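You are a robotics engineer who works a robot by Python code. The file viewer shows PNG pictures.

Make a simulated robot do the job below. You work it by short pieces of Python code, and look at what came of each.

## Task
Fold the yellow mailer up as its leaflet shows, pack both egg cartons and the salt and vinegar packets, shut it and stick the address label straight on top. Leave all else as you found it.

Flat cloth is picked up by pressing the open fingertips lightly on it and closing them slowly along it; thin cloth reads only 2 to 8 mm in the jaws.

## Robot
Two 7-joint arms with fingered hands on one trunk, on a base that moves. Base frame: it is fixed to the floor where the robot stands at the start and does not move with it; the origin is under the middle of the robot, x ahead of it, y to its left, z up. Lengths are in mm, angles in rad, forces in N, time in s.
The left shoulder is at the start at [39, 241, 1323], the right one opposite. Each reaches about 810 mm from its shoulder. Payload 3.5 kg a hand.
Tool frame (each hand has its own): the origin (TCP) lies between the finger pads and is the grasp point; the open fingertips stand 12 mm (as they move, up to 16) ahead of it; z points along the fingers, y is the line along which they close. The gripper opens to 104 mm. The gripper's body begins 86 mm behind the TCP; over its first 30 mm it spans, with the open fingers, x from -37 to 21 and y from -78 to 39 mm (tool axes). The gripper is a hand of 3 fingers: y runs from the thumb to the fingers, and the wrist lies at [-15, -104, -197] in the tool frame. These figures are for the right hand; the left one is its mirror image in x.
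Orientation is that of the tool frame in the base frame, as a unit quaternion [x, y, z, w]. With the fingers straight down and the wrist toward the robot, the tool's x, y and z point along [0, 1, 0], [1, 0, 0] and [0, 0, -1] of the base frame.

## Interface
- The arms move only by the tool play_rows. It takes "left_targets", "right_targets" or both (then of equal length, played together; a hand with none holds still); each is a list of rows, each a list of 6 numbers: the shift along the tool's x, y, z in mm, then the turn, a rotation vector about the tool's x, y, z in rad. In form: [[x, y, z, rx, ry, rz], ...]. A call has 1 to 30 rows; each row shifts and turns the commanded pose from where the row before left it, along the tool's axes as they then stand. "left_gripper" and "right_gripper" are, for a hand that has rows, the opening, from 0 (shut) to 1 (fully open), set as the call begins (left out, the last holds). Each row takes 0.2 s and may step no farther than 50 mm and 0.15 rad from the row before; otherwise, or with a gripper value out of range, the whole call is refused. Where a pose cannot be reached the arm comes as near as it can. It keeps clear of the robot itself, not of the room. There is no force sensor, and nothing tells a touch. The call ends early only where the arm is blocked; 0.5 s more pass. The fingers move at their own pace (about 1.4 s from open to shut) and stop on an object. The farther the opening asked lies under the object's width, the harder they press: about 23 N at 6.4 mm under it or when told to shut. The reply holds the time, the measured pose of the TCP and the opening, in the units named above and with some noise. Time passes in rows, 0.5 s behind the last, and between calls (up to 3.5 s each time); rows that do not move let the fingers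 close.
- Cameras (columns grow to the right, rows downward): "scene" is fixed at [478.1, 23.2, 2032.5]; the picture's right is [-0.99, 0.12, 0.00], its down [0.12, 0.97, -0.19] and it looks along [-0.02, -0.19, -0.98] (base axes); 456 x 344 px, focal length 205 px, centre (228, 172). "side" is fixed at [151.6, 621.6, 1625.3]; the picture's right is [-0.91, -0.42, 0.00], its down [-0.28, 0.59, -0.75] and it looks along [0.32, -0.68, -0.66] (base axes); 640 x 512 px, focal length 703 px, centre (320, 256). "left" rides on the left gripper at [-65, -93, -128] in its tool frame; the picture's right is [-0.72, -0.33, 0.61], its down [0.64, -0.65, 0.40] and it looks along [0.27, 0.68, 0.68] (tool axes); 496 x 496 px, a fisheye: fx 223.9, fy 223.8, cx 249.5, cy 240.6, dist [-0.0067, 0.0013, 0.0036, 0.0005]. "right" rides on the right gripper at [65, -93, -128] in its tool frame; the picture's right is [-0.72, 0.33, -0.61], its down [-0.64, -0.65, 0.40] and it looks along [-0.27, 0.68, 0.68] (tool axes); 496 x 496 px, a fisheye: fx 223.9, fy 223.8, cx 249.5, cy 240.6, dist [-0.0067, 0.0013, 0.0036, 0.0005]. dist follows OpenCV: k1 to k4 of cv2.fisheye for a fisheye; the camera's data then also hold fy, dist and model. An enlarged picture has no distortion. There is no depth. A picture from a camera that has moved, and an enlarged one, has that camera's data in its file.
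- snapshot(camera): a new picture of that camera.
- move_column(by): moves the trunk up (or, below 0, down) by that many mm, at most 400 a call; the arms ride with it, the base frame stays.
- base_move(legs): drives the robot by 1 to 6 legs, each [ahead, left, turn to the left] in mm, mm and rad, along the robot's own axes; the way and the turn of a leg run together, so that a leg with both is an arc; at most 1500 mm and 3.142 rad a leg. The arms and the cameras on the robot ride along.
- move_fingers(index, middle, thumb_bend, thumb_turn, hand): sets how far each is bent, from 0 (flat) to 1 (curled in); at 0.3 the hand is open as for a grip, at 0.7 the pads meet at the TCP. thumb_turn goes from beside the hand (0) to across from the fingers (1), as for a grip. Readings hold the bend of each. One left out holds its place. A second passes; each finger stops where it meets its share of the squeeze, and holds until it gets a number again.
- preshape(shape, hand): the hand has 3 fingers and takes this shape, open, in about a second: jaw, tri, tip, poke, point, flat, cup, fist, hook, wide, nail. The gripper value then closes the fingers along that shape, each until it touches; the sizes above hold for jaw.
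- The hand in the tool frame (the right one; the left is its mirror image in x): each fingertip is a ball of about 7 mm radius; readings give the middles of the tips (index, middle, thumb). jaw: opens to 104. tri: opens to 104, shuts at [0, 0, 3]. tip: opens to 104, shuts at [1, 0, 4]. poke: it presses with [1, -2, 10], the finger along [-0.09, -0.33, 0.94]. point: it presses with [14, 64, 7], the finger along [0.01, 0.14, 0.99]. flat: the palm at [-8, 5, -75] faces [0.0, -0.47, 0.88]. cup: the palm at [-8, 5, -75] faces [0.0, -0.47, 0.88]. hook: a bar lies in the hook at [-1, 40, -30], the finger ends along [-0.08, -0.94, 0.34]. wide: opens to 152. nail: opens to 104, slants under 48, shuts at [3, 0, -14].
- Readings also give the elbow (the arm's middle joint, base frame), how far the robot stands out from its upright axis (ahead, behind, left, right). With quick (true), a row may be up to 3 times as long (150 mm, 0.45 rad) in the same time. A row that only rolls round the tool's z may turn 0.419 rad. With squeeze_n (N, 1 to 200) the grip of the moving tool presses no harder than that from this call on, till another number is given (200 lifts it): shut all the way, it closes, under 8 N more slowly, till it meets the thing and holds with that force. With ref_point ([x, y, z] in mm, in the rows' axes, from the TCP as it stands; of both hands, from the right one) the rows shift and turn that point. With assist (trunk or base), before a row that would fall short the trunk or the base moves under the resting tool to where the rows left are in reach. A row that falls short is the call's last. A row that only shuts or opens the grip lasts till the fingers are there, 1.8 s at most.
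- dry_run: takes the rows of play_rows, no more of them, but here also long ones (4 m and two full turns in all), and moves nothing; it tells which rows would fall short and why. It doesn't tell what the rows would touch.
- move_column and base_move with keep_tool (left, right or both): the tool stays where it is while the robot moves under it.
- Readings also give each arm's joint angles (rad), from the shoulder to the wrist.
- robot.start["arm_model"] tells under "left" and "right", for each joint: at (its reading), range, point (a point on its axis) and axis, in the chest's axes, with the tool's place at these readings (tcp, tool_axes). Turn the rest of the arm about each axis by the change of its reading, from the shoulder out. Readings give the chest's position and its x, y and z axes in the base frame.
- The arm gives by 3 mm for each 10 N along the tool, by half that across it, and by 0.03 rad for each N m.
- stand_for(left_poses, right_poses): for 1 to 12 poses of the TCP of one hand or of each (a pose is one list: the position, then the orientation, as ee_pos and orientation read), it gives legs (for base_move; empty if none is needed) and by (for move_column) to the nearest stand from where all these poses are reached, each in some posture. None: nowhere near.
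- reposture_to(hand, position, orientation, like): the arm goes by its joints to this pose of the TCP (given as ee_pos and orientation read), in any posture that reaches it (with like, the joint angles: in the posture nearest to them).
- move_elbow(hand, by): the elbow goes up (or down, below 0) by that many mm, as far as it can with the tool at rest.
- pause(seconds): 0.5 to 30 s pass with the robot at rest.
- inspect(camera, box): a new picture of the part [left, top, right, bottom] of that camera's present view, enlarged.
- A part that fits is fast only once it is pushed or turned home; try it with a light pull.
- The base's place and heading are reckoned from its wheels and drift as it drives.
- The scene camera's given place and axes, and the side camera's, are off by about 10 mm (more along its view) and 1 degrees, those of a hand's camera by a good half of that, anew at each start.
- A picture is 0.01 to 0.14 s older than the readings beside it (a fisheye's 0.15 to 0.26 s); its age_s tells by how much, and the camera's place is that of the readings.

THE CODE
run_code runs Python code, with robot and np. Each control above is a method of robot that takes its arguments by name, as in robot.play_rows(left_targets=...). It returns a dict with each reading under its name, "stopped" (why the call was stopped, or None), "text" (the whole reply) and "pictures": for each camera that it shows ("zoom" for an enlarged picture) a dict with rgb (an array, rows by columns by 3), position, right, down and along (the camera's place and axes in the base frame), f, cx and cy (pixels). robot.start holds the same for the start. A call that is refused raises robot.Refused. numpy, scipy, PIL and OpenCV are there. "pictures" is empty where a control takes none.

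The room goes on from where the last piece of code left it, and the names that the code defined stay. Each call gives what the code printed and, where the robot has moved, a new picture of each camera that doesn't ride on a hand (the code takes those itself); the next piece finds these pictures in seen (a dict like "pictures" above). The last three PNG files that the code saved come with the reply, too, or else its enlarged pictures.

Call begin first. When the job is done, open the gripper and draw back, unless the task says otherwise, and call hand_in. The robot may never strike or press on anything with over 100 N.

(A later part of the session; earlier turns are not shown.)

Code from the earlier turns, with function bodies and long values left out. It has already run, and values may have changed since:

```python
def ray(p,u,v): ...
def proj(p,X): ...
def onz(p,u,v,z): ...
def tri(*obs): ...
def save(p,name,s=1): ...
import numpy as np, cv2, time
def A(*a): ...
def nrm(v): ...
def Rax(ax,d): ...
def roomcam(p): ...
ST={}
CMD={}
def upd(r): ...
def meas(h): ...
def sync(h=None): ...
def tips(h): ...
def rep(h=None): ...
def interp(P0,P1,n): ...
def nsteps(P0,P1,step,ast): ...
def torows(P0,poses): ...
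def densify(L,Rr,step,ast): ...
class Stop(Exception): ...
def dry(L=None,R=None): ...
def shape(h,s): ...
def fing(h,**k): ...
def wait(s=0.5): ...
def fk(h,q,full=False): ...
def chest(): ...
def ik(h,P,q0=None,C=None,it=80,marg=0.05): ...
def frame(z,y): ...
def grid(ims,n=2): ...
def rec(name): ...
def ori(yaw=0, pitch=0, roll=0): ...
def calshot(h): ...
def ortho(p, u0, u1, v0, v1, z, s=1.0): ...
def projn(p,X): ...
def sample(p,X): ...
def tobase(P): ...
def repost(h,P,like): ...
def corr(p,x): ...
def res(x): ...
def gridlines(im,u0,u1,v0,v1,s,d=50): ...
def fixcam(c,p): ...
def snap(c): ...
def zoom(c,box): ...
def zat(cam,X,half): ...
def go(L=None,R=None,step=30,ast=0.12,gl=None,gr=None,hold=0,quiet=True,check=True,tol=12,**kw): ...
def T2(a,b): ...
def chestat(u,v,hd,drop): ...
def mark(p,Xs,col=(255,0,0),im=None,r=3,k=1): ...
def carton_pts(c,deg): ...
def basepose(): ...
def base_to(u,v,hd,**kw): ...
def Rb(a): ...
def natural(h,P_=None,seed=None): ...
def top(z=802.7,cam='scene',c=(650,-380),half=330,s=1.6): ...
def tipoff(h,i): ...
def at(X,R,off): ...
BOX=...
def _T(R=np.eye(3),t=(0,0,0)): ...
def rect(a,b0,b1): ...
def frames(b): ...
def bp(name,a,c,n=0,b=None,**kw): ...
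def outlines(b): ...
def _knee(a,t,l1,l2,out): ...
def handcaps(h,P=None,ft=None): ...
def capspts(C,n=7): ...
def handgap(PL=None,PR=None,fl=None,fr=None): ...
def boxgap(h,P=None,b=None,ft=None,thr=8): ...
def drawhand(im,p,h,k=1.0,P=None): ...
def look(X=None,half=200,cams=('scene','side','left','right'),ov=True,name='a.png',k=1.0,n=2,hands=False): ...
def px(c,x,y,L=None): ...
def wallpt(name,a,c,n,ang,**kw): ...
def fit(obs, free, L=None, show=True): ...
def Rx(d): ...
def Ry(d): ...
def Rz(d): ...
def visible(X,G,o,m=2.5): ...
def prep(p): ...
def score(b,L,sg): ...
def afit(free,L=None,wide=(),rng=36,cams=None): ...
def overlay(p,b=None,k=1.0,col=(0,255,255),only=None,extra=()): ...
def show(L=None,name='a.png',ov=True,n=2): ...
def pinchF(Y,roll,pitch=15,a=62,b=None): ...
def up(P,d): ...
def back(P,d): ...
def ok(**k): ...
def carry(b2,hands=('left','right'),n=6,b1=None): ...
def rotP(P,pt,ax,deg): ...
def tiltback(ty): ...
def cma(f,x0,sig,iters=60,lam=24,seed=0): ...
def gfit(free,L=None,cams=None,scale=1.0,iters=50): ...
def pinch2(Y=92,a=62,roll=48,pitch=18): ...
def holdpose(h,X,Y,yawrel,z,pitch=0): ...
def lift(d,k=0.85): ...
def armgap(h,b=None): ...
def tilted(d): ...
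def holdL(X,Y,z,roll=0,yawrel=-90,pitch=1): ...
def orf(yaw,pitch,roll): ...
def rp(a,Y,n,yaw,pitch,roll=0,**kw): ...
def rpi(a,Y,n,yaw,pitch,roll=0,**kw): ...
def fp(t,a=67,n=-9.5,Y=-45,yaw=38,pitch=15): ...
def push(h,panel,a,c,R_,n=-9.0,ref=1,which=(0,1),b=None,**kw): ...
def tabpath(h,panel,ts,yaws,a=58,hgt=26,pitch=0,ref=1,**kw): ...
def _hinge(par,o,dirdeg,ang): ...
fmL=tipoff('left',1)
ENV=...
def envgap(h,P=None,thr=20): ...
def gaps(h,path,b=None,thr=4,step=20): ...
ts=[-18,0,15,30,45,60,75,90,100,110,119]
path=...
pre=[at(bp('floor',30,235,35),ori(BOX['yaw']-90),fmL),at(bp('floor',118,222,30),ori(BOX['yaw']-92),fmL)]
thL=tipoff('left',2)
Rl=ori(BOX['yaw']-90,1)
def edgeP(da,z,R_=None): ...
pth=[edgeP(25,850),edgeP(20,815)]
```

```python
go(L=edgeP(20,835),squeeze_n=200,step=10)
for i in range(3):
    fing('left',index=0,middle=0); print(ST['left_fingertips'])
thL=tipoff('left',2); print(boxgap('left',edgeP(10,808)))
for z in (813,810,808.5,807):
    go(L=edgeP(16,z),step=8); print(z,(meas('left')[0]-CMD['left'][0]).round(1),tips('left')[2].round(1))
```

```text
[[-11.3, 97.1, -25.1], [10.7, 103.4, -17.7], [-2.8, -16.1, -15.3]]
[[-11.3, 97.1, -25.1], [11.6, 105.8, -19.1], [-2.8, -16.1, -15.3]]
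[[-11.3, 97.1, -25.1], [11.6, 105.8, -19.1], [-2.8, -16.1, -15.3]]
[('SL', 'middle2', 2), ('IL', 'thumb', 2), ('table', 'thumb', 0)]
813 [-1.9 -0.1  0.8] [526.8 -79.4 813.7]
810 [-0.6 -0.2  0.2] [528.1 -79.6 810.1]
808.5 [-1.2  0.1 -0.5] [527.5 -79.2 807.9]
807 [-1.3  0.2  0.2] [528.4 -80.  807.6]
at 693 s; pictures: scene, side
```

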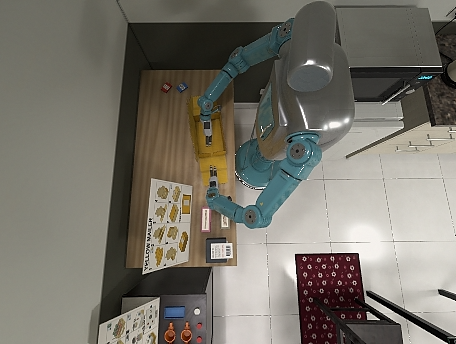

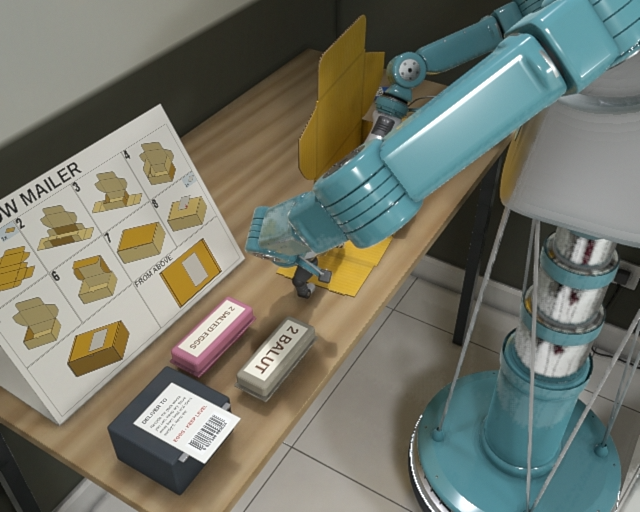

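```python
Rl=ori(BOX['yaw']-90,2)
go(L=edgeP(14,805.5),step=3); print((meas('left')[0]-CMD['left'][0]).round(1),tips('left')[2].round(1))
for da in (7,3,-1):
    go(L=edgeP(da,805.5),step=2); print(da,(meas('left')[0]-CMD['left'][0]).round(1),tips('left')[2].round(1),ST['left_fingertips'][2])
o=look(tips('left')[2],45,ov=True,cams=('side','left'))
```

```text
[-0.4  1.1  1.3] [528.3 -81.6 807.6]
7 [0.2 1.1 2.8] [531.5 -88.1 808.8] [-1.6, -15.0, -15.7]
3 [-0.3  3.3  2. ] [531.4 -89.4 808.1] [-1.6, -15.6, -15.7]
-1 [0.  3.8 1.8] [531.1 -92.7 807.1] [-2.7, -16.0, -14.9]
at 699 s; pictures: scene, side, a.png
```

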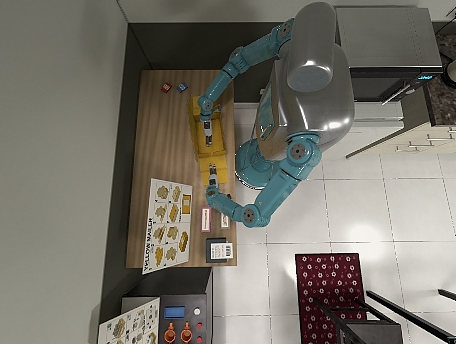

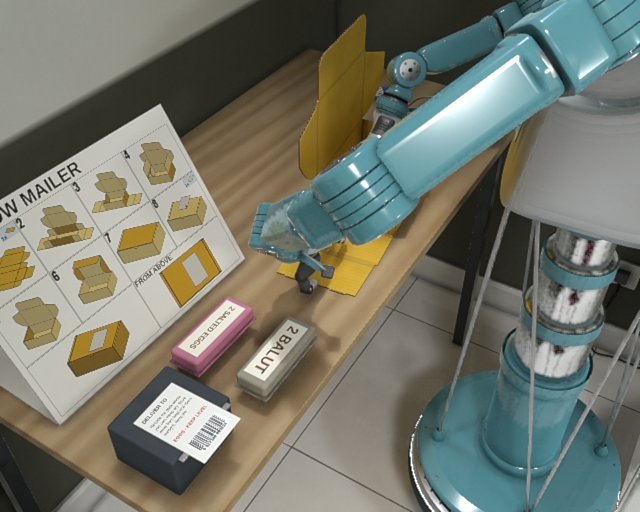

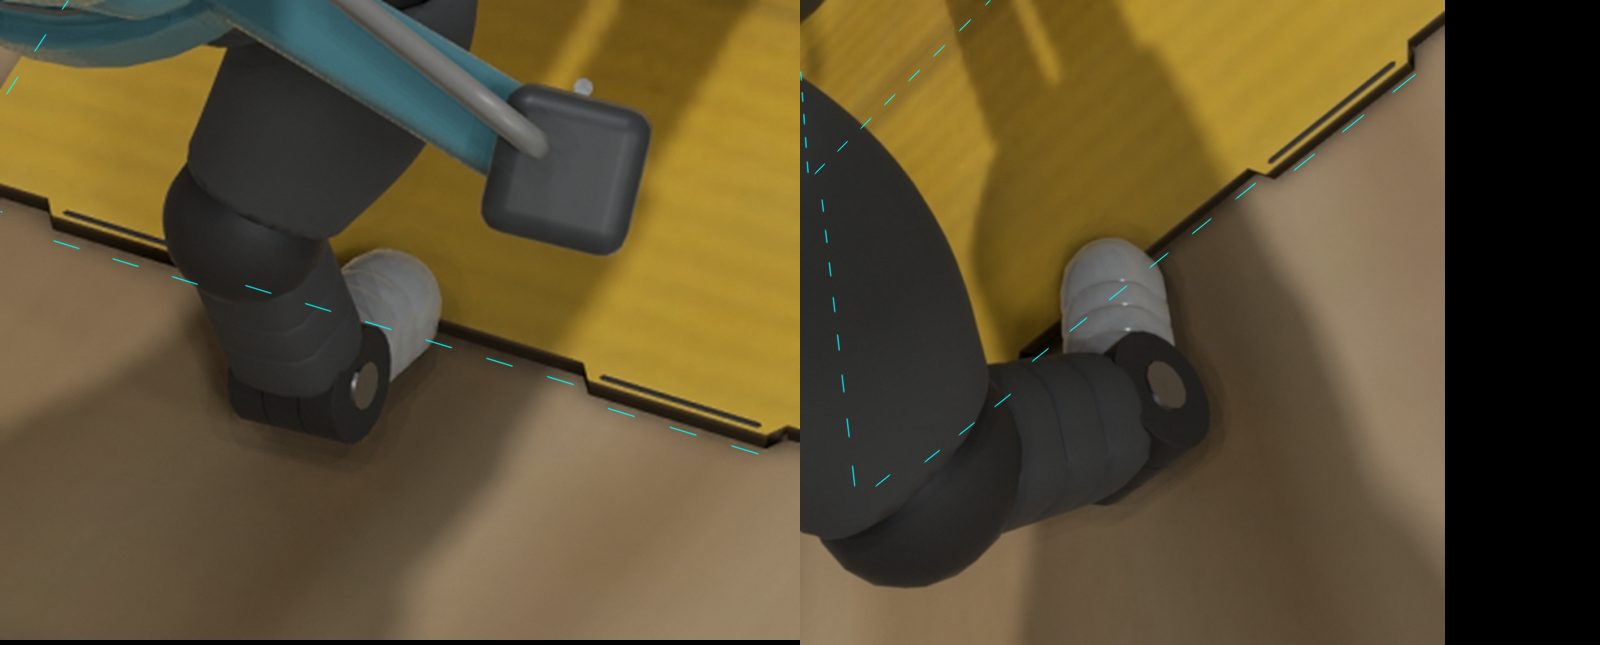

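```python
import inspect as _i
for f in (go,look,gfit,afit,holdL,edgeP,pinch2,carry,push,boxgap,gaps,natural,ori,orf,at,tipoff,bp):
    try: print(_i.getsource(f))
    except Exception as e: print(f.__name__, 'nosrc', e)
print(BOX)
rep('left');rep('right')
look(bp('SL',60,0,0),200)
```

```text
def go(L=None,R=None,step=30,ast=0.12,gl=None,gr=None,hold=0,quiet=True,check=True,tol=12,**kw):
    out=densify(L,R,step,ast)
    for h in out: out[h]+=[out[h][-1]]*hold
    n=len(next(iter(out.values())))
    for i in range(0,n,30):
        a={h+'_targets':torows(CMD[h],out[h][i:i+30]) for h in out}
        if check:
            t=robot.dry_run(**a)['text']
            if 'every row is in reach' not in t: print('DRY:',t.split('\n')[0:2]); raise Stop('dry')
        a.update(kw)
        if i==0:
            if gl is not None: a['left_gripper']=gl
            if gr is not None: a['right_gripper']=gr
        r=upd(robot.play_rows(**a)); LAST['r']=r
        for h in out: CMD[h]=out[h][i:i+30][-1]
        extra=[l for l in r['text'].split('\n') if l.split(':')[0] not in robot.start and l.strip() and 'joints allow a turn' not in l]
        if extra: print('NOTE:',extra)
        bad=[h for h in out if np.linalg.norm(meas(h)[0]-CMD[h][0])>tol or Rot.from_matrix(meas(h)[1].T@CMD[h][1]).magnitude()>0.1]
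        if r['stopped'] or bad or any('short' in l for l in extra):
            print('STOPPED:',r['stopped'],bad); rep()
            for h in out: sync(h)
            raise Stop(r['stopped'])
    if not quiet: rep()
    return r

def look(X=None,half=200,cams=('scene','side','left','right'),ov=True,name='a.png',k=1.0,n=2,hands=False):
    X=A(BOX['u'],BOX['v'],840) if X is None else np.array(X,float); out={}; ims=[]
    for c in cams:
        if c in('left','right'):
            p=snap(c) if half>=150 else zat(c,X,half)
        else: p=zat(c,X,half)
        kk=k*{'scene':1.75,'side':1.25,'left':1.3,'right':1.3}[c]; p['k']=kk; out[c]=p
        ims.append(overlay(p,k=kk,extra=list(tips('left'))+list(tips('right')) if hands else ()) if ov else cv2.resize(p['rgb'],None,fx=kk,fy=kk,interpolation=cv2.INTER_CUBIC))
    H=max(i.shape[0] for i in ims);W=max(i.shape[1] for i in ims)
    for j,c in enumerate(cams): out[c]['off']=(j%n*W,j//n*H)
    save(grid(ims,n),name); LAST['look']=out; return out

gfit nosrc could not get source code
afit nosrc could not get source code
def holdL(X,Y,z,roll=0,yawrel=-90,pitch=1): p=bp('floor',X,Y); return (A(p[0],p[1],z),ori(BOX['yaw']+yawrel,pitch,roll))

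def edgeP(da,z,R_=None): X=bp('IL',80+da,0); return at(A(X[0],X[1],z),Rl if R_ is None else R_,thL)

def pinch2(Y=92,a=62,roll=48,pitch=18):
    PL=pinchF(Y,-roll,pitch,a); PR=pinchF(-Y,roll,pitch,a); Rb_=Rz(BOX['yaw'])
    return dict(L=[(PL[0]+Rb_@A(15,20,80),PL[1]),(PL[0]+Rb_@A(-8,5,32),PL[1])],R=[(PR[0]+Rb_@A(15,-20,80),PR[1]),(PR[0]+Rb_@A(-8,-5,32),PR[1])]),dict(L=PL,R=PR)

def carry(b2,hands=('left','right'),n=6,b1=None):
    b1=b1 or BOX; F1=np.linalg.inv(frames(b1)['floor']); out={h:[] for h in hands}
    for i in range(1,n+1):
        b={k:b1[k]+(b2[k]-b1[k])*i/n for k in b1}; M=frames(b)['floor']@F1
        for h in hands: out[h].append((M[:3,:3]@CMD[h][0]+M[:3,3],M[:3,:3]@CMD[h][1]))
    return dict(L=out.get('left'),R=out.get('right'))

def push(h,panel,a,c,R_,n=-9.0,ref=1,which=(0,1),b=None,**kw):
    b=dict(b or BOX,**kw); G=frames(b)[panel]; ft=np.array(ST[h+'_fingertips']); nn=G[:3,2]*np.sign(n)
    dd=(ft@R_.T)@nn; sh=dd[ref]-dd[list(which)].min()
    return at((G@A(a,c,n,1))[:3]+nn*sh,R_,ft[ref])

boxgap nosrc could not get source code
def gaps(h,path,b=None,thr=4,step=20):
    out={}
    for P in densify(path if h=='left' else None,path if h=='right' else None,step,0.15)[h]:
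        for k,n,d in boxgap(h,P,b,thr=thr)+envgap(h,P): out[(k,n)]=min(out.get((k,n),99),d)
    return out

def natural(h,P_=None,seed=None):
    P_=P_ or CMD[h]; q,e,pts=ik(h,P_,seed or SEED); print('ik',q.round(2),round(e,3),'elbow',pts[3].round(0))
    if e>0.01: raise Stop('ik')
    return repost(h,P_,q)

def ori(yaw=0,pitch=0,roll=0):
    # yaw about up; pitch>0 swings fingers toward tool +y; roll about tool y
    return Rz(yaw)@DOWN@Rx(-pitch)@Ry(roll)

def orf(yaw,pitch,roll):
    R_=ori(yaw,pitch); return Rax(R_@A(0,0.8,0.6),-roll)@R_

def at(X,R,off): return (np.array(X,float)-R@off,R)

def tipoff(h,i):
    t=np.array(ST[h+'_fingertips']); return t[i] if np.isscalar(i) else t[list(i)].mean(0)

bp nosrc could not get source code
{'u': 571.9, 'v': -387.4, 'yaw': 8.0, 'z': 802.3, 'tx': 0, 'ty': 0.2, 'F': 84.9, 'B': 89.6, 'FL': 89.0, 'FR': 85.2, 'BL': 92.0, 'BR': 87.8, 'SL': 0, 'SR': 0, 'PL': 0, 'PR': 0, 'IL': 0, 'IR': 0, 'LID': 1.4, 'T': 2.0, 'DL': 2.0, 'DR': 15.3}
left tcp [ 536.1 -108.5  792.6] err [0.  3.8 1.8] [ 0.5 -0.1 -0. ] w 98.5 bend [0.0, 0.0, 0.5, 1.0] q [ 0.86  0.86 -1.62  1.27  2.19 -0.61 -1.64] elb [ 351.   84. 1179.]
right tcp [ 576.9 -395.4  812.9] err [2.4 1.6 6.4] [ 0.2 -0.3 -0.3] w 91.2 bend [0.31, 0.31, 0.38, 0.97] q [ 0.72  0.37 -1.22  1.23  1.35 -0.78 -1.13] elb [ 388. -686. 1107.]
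at 701 s; pictures: a.png
```

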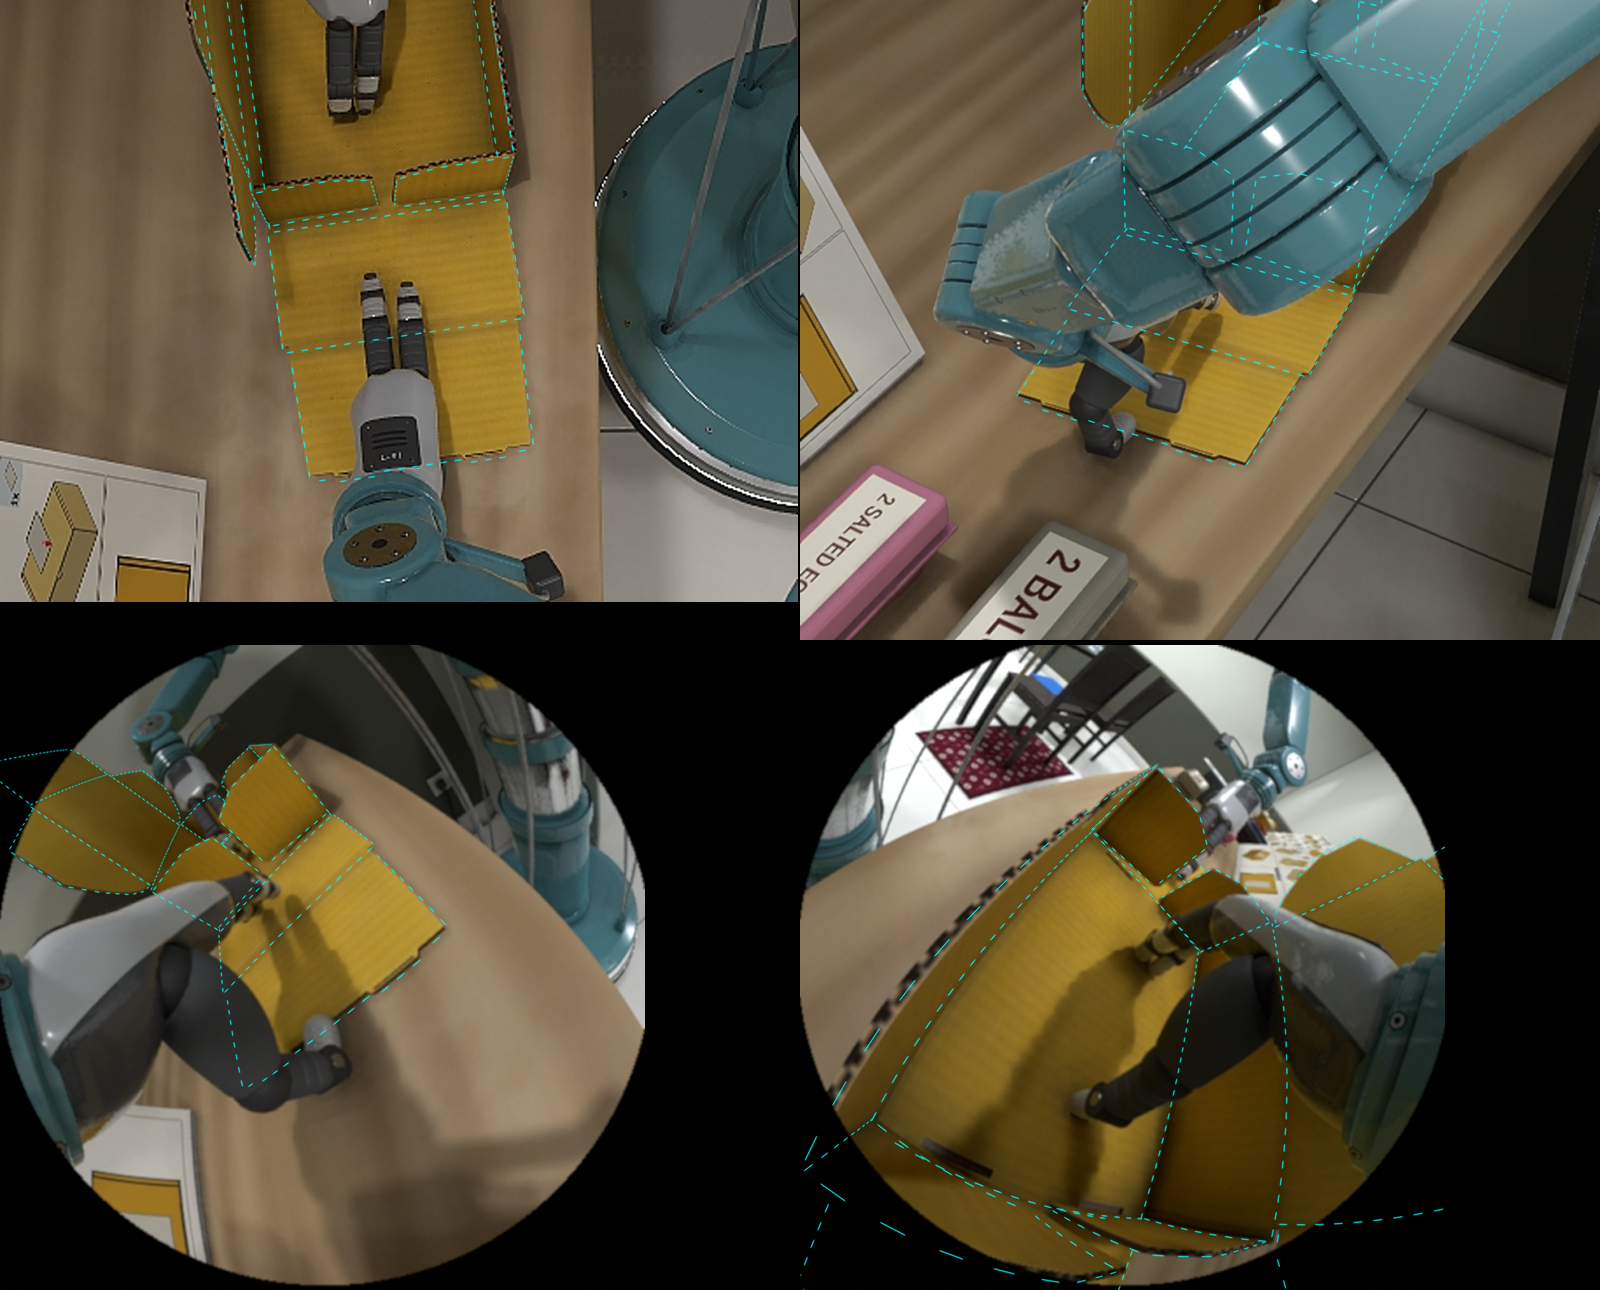

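```python
print(tips('left').round(1), bp('IL',80,0,0).round(1), thL)
go(L=edgeP(-1,820),step=4)
print(tips('left').round(1))
look(bp('IL',80,0,0),70,cams=('side','left'),ov=False)
```

```text
[[ 538.2 -205.6  820.2]
 [ 562.1 -211.2  814.5]
 [ 531.1  -92.7  807.1]] [530.8 -95.3 802.3] [ -2.8 -16.1 -15.3]
[[ 536.5 -207.1  831.2]
 [ 560.4 -212.8  825.4]
 [ 528.7  -93.1  815.8]]
at 705 s; pictures: scene, side, a.png
```

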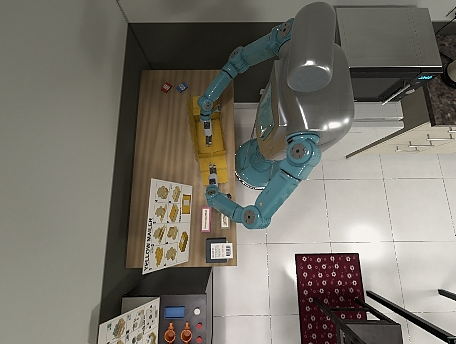

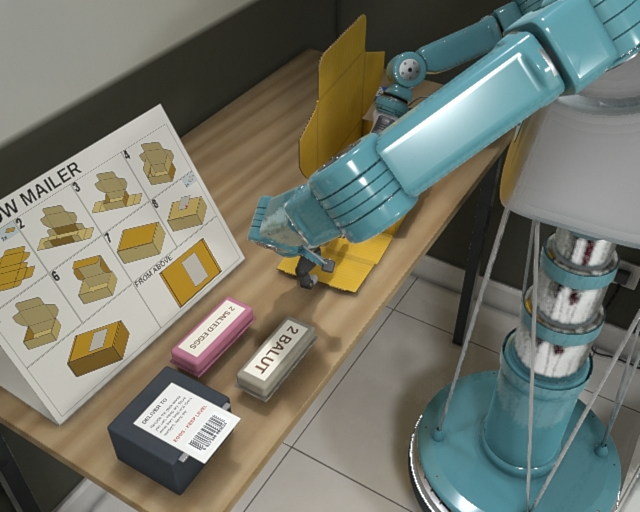

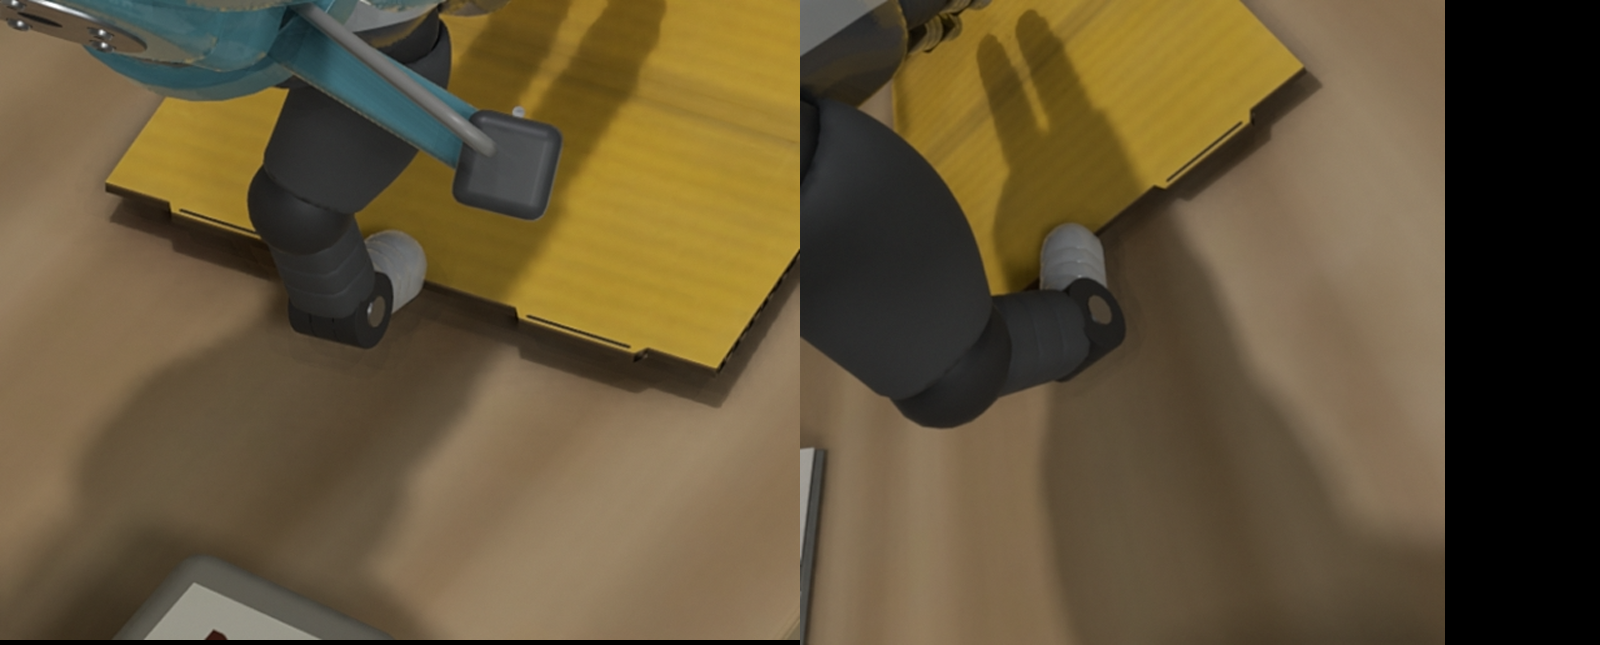

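```python
def edgeA(s,da=-1,dn=4,R_=None):
    X=bp('IL',80+da,0,dn,SL=s); return at(X,Rl if R_ is None else R_,thL)
print(edgeA(4.5)[0],CMD['left'][0])
go(L=[edgeA(s,-2) for s in (6,8,10,12,14)],step=6)
print(tips('left').round(1))
look(bp('IL',60,0,0,SL=14),110,cams=('side','left'),ov=False)
```

```text
[ 536.25 -113.15  804.86] [ 536.07 -112.33  805.27]
[[ 539.5 -211.9  859.7]
 [ 563.3 -217.6  853.9]
 [ 532.1  -97.6  845.4]]
at 709 s; pictures: scene, side, a.png
```

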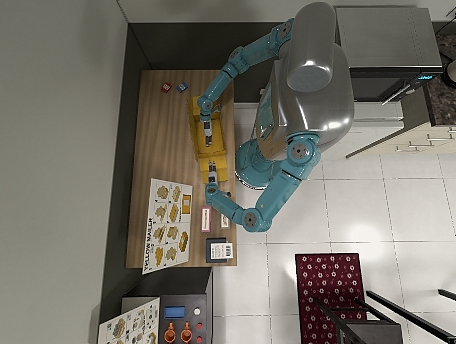

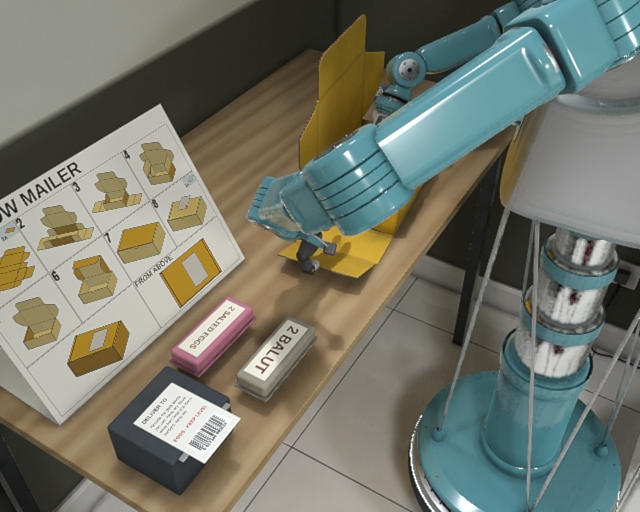

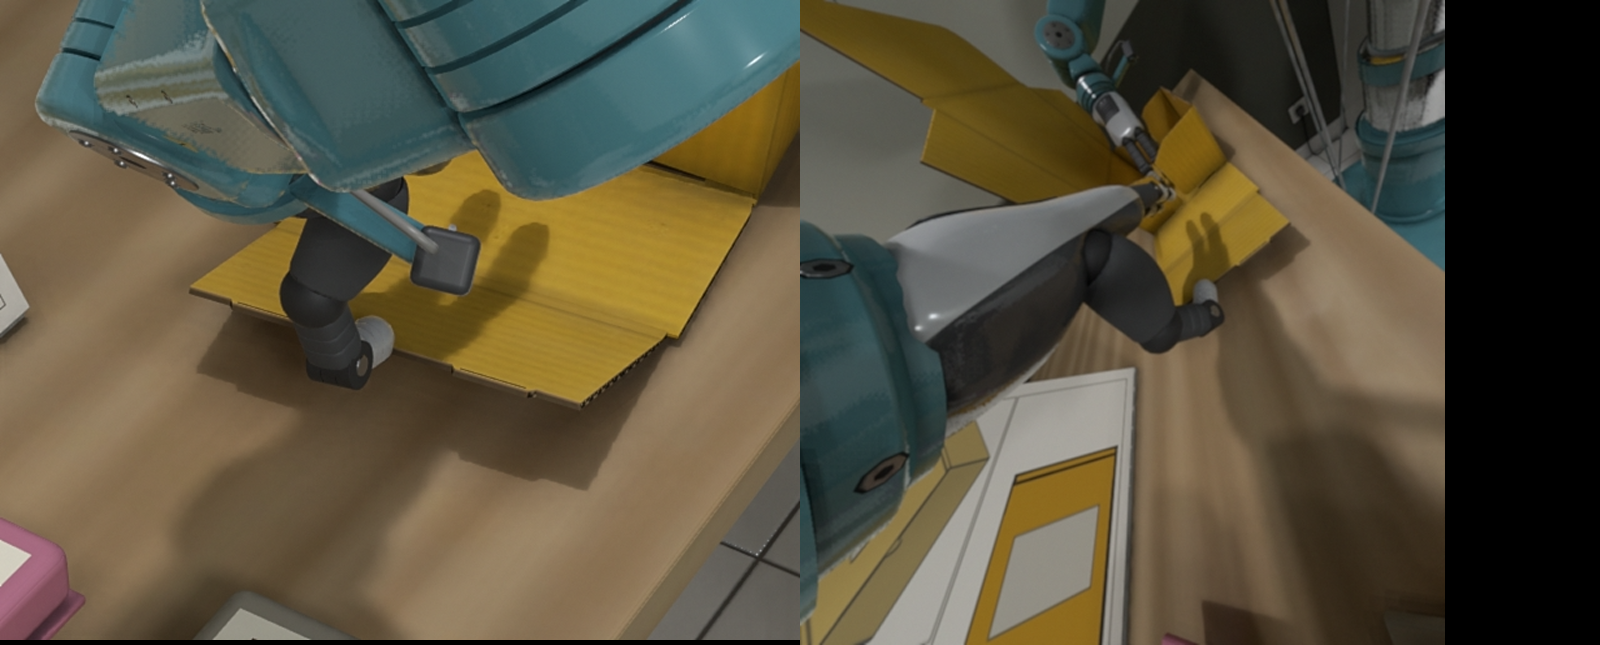

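```python
import inspect as _i
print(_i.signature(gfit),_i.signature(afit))
BOX['SL']=10;BOX['PL']=4;BOX['IL']=4
look(bp('IL',0,0,0),160)
gfit('SL PL IL u v yaw',scale=6)
gfit('SL PL IL u v yaw')
show()
print(BOX)
```

```text
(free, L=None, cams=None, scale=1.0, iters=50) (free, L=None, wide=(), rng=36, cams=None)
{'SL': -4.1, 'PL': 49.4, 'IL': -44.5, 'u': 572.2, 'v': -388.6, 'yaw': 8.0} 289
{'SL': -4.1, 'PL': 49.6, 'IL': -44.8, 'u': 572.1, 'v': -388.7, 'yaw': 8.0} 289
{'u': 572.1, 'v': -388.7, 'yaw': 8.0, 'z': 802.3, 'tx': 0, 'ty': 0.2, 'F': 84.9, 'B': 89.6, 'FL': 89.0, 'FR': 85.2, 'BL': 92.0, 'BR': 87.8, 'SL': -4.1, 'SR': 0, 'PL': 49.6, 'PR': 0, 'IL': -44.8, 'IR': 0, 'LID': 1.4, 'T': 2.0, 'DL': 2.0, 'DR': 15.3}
at 712 s; pictures: a.png
```

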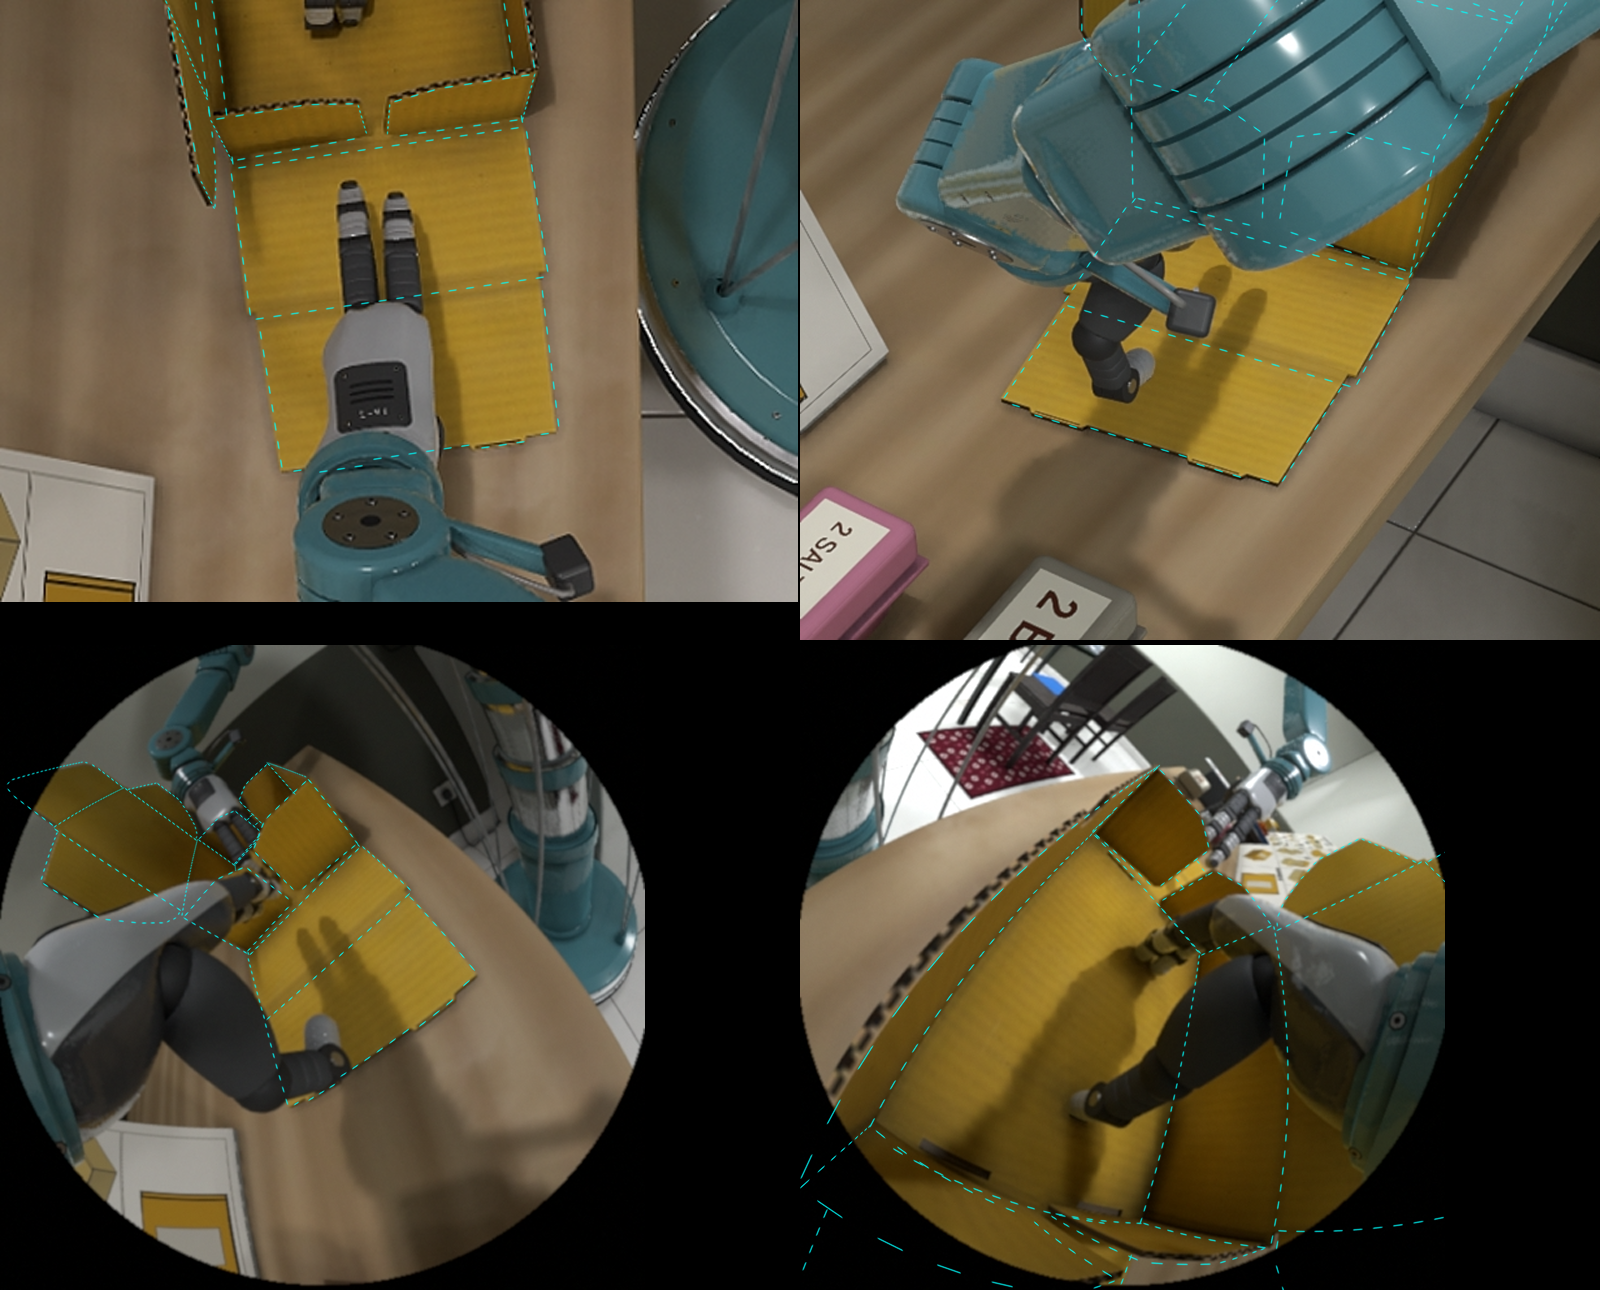

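```python
BOX.update(SL=0,PL=0,IL=0)
go(L=[edgeP(20,845),edgeP(18,812),edgeP(16,805.8)],step=15)
go(L=edgeP(1,805.8),step=4)
print(tips('left').round(1), bp('IL',80,0,0).round(1)); rep('left')
def edgeI(th,pre=3.5,pitch=None):
    R_=ori(BOX['yaw']-90,2+(th*0.25 if pitch is None else pitch))
    C=bp('IL',80-pre,0,1.3,IL=th)
    ph=np.radians(35-(th*0.25))
    out=Rz(BOX['yaw'])@A(0,1,0)
    return at(C+7*(np.cos(ph)*out+np.sin(ph)*A(0,0,1)),R_,thL)
print([ (edgeI(t)[0]+edgeI(t)[1]@thL).round(1) for t in (0,5,20,40,70)])
go(L=[edgeI(t,4.5) for t in (3,6,10,14,18,22,26,30,35,40)],step=6)
rep('left')
look(bp('IL',40,0,0,IL=40),110,cams=('side','left'),ov=False)
```

```text
[[ 537.5 -203.2  822.4]
 [ 561.4 -208.8  816.7]
 [ 529.8  -90.4  809.7]] [531.  -96.6 802.3]
left tcp [ 535.3 -106.3  794.2] err [-0.7  5.4  3.1] [ 0.2  0.  -0. ] w 98.1 bend [0.0, 0.0, 0.5, 1.0] q [ 0.85  0.86 -1.61  1.27  2.18 -0.61 -1.64] elb [ 350.   87. 1180.]
[array([530.7, -94.4, 807.6]), array([530.8, -94.7, 814.2]), array([531.5, -99. , 833.2]), array([ 533.4, -112.3,  855.4]), array([ 538. , -144.4,  876.7])]
left tcp [ 537.6 -131.7  843. ] err [-1.4 -0.3 -0.2] [ 0.  0. -0.] w 98.0 bend [0.0, 0.0, 0.5, 1.0] q [ 0.81  0.94 -1.49  1.38  2.34 -0.68 -1.75] elb [ 335.  103. 1192.]
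at 720 s; pictures: scene, side, a.png
```

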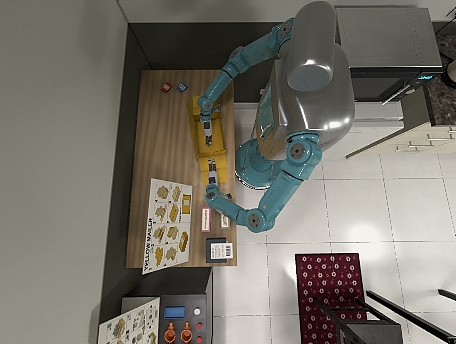

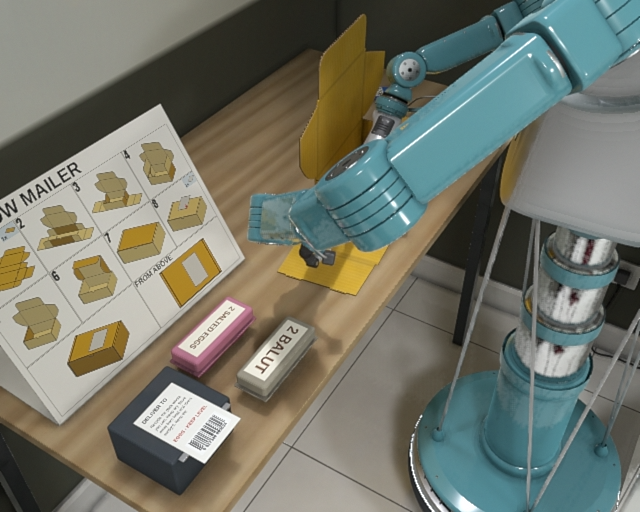

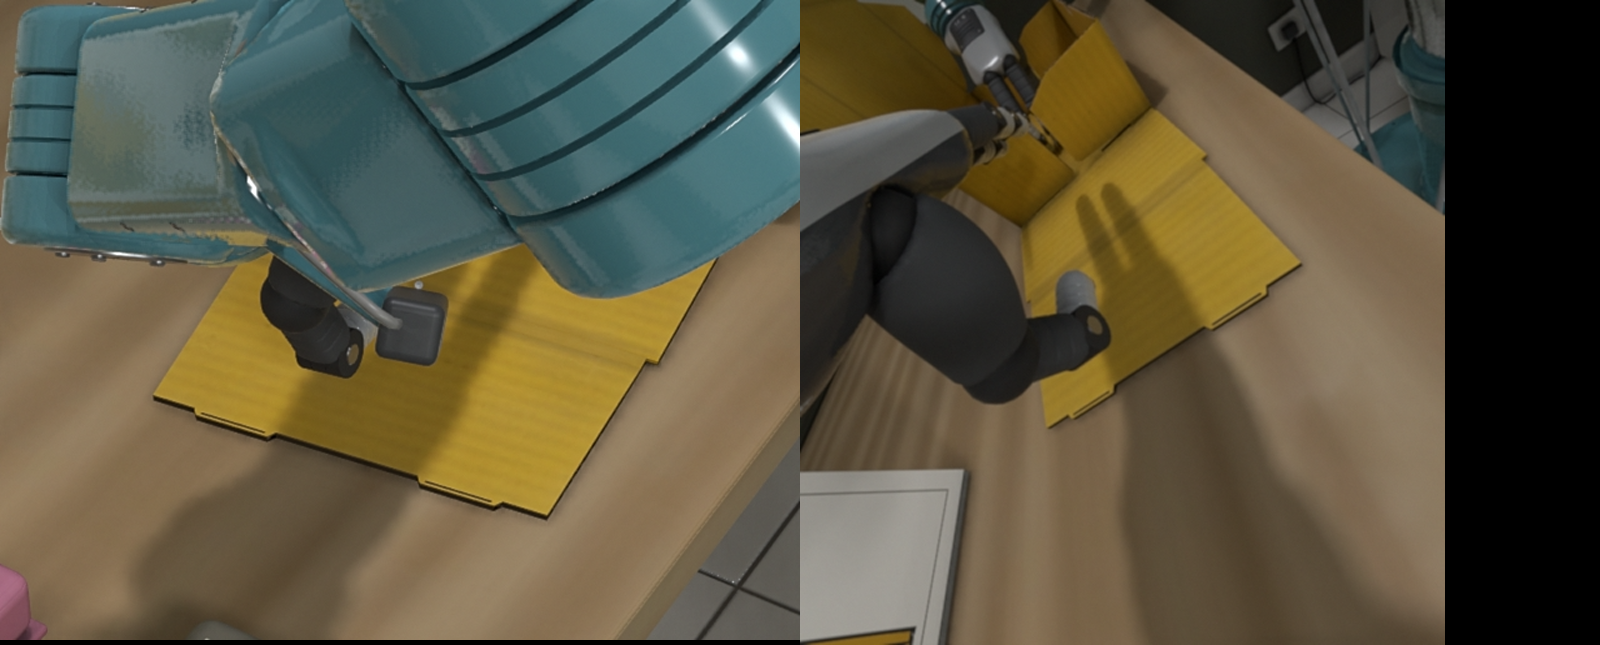

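```python
go(L=[edgeP(22,850),edgeP(20,812)],step=20)
look(bp('IL',0,0,0),160); gfit('u v yaw')
print(bp('IL',80,0,0).round(1))
ims=[]
def rd(h='left',pan='IL'):
    t=tips(h)[2]; G=np.linalg.inv(frames(BOX)[pan]); q=(G@np.r_[t,1])[:3]
    print('thumb da,c,z',round(q[0]-80,1),round(q[1],1),round(t[2],1),'err',(meas(h)[0]-CMD[h][0]).round(1),np.round(ST[h+'_fingertips'][2],1))
for da,z in ((20,808),(20,806),(12,806),(8,806),(4,806)):
    go(L=edgeP(da,z),step=4); rd()
    ims.append(zat('side',bp('IL',85,0,0),30)['rgb'])
save(grid(ims,3),'a.png')
```

```text
{'u': 572.2, 'v': -391.7, 'yaw': 7.9} 236
[531.7 -99.5 802.3]
thumb da,c,z 21.0 2.1 808.0 err [-1.5  0.7  0.1] [ -3.5 -16.1 -15.2]
thumb da,c,z 19.5 0.8 808.5 err [-1.1 -0.   1.6] [ -2.5 -15.4 -16.2]
thumb da,c,z 10.0 -0.7 808.3 err [0.1 0.  1.7] [ -2.1 -14.  -15.9]
thumb da,c,z 6.8 0.2 808.7 err [-0.9  0.7  2.1] [ -2.1 -14.  -15.9]
thumb da,c,z 5.6 1.8 807.9 err [-1.6  1.8  1.7] [ -3.2 -15.7 -15.5]
at 731 s; pictures: scene, side, a.png
```

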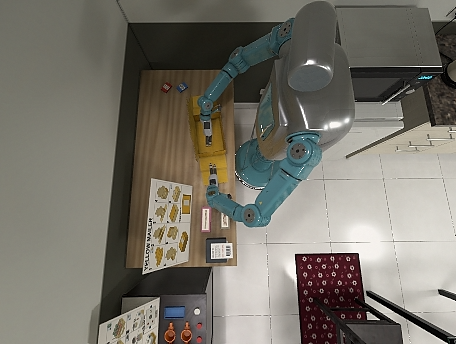

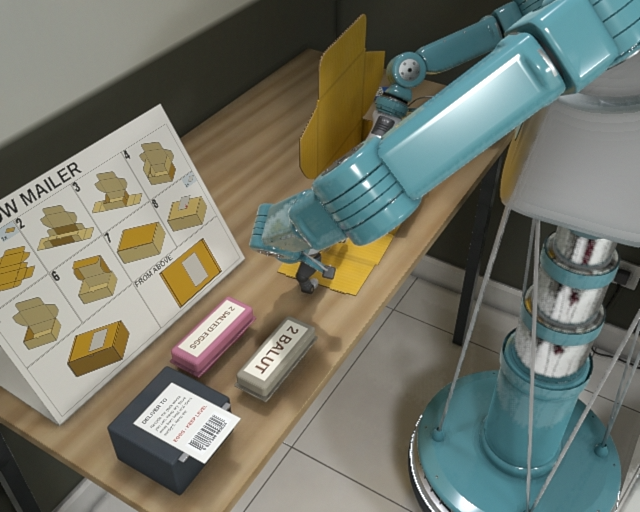

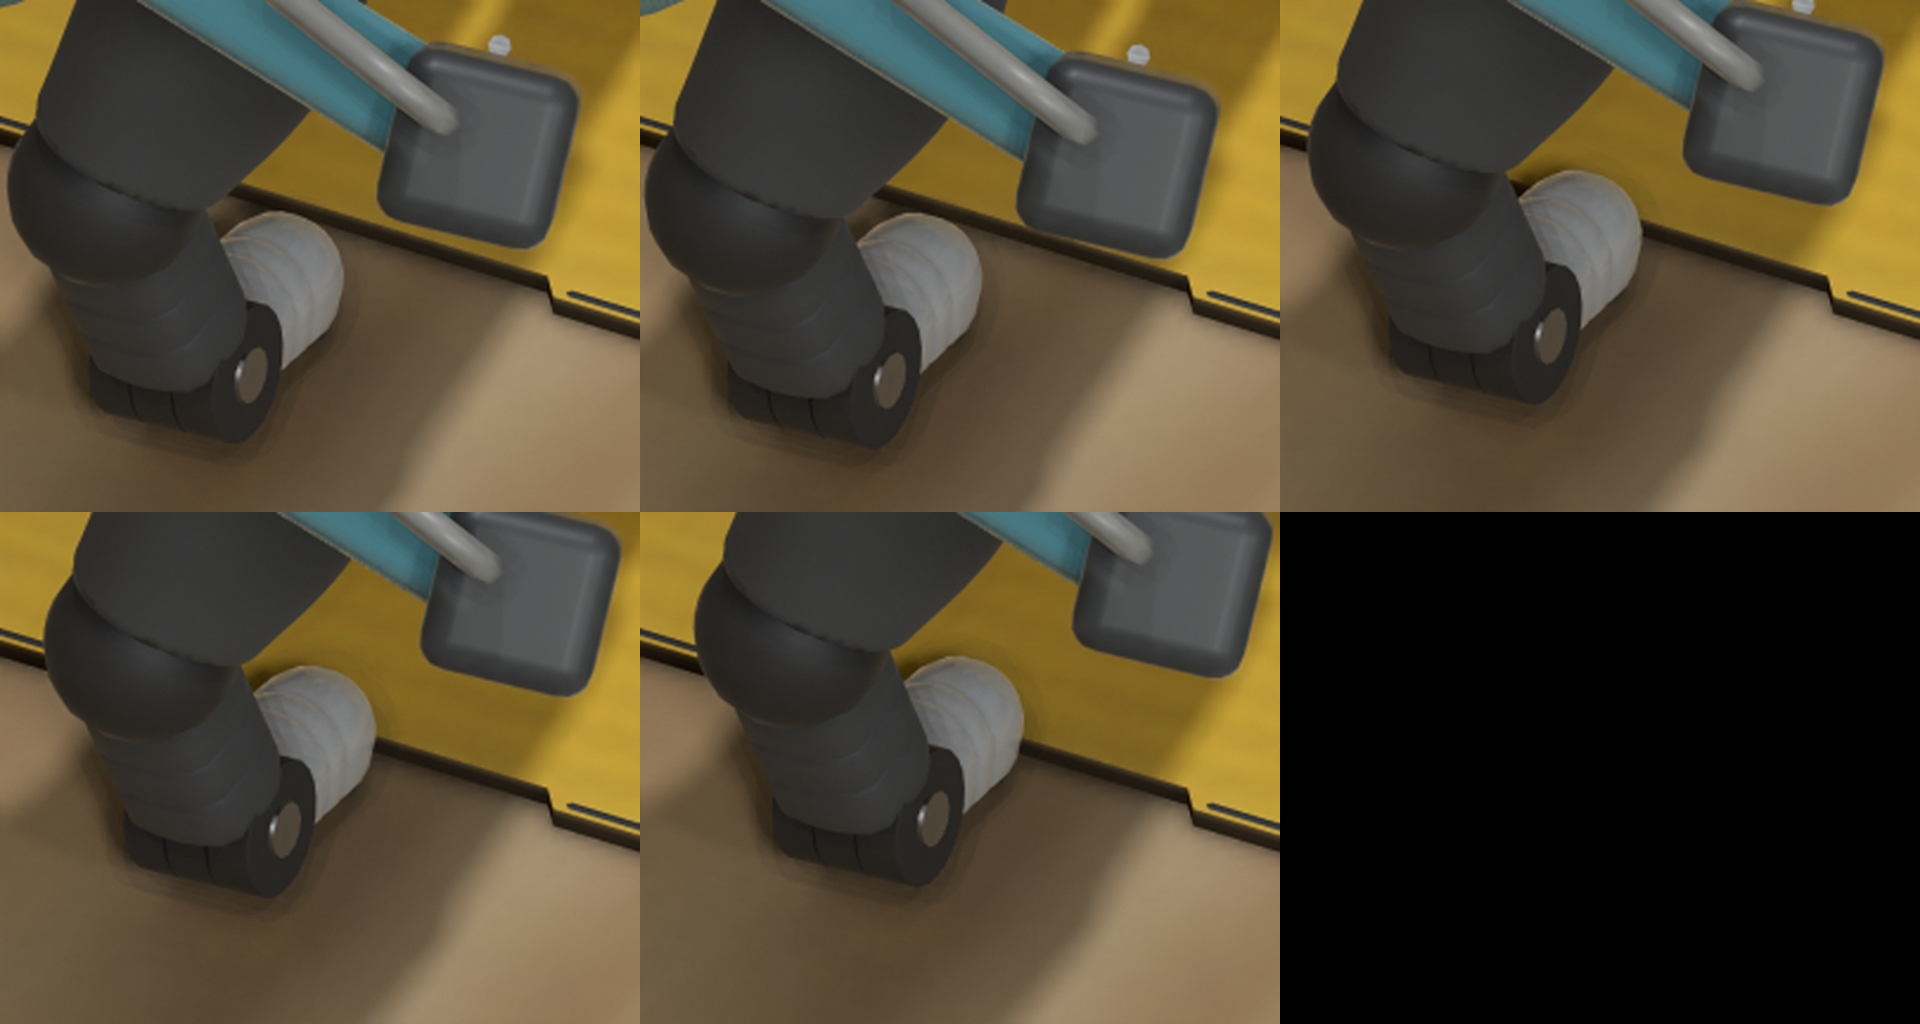

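```python
P=CMD['right']; go(R=(P[0]+A(0,0,-2),P[1]))
path=[edgeP(1,805.5),edgeP(-1.5,805.5)]+[edgeI(t,p) for t,p in ((2,8),(4,8.5),(7,9),(10,9),(14,9),(18,9),(22,8.5),(26,8),(30,8),(35,7.5),(40,7))]
go(L=path,step=8)
rep('left')
look(bp('IL',40,0,0,IL=40),110,cams=('side','left'),ov=False)
```

```text
left tcp [ 538.7 -135.9  840.7] err [-1.1  0.3 -0.9] [-0.  -0.3 -0.1] w 98.0 bend [0.0, 0.0, 0.5, 1.0] q [ 0.79  0.92 -1.46  1.37  2.32 -0.69 -1.75] elb [ 338.   99. 1182.]
at 738 s; pictures: scene, side, a.png
```

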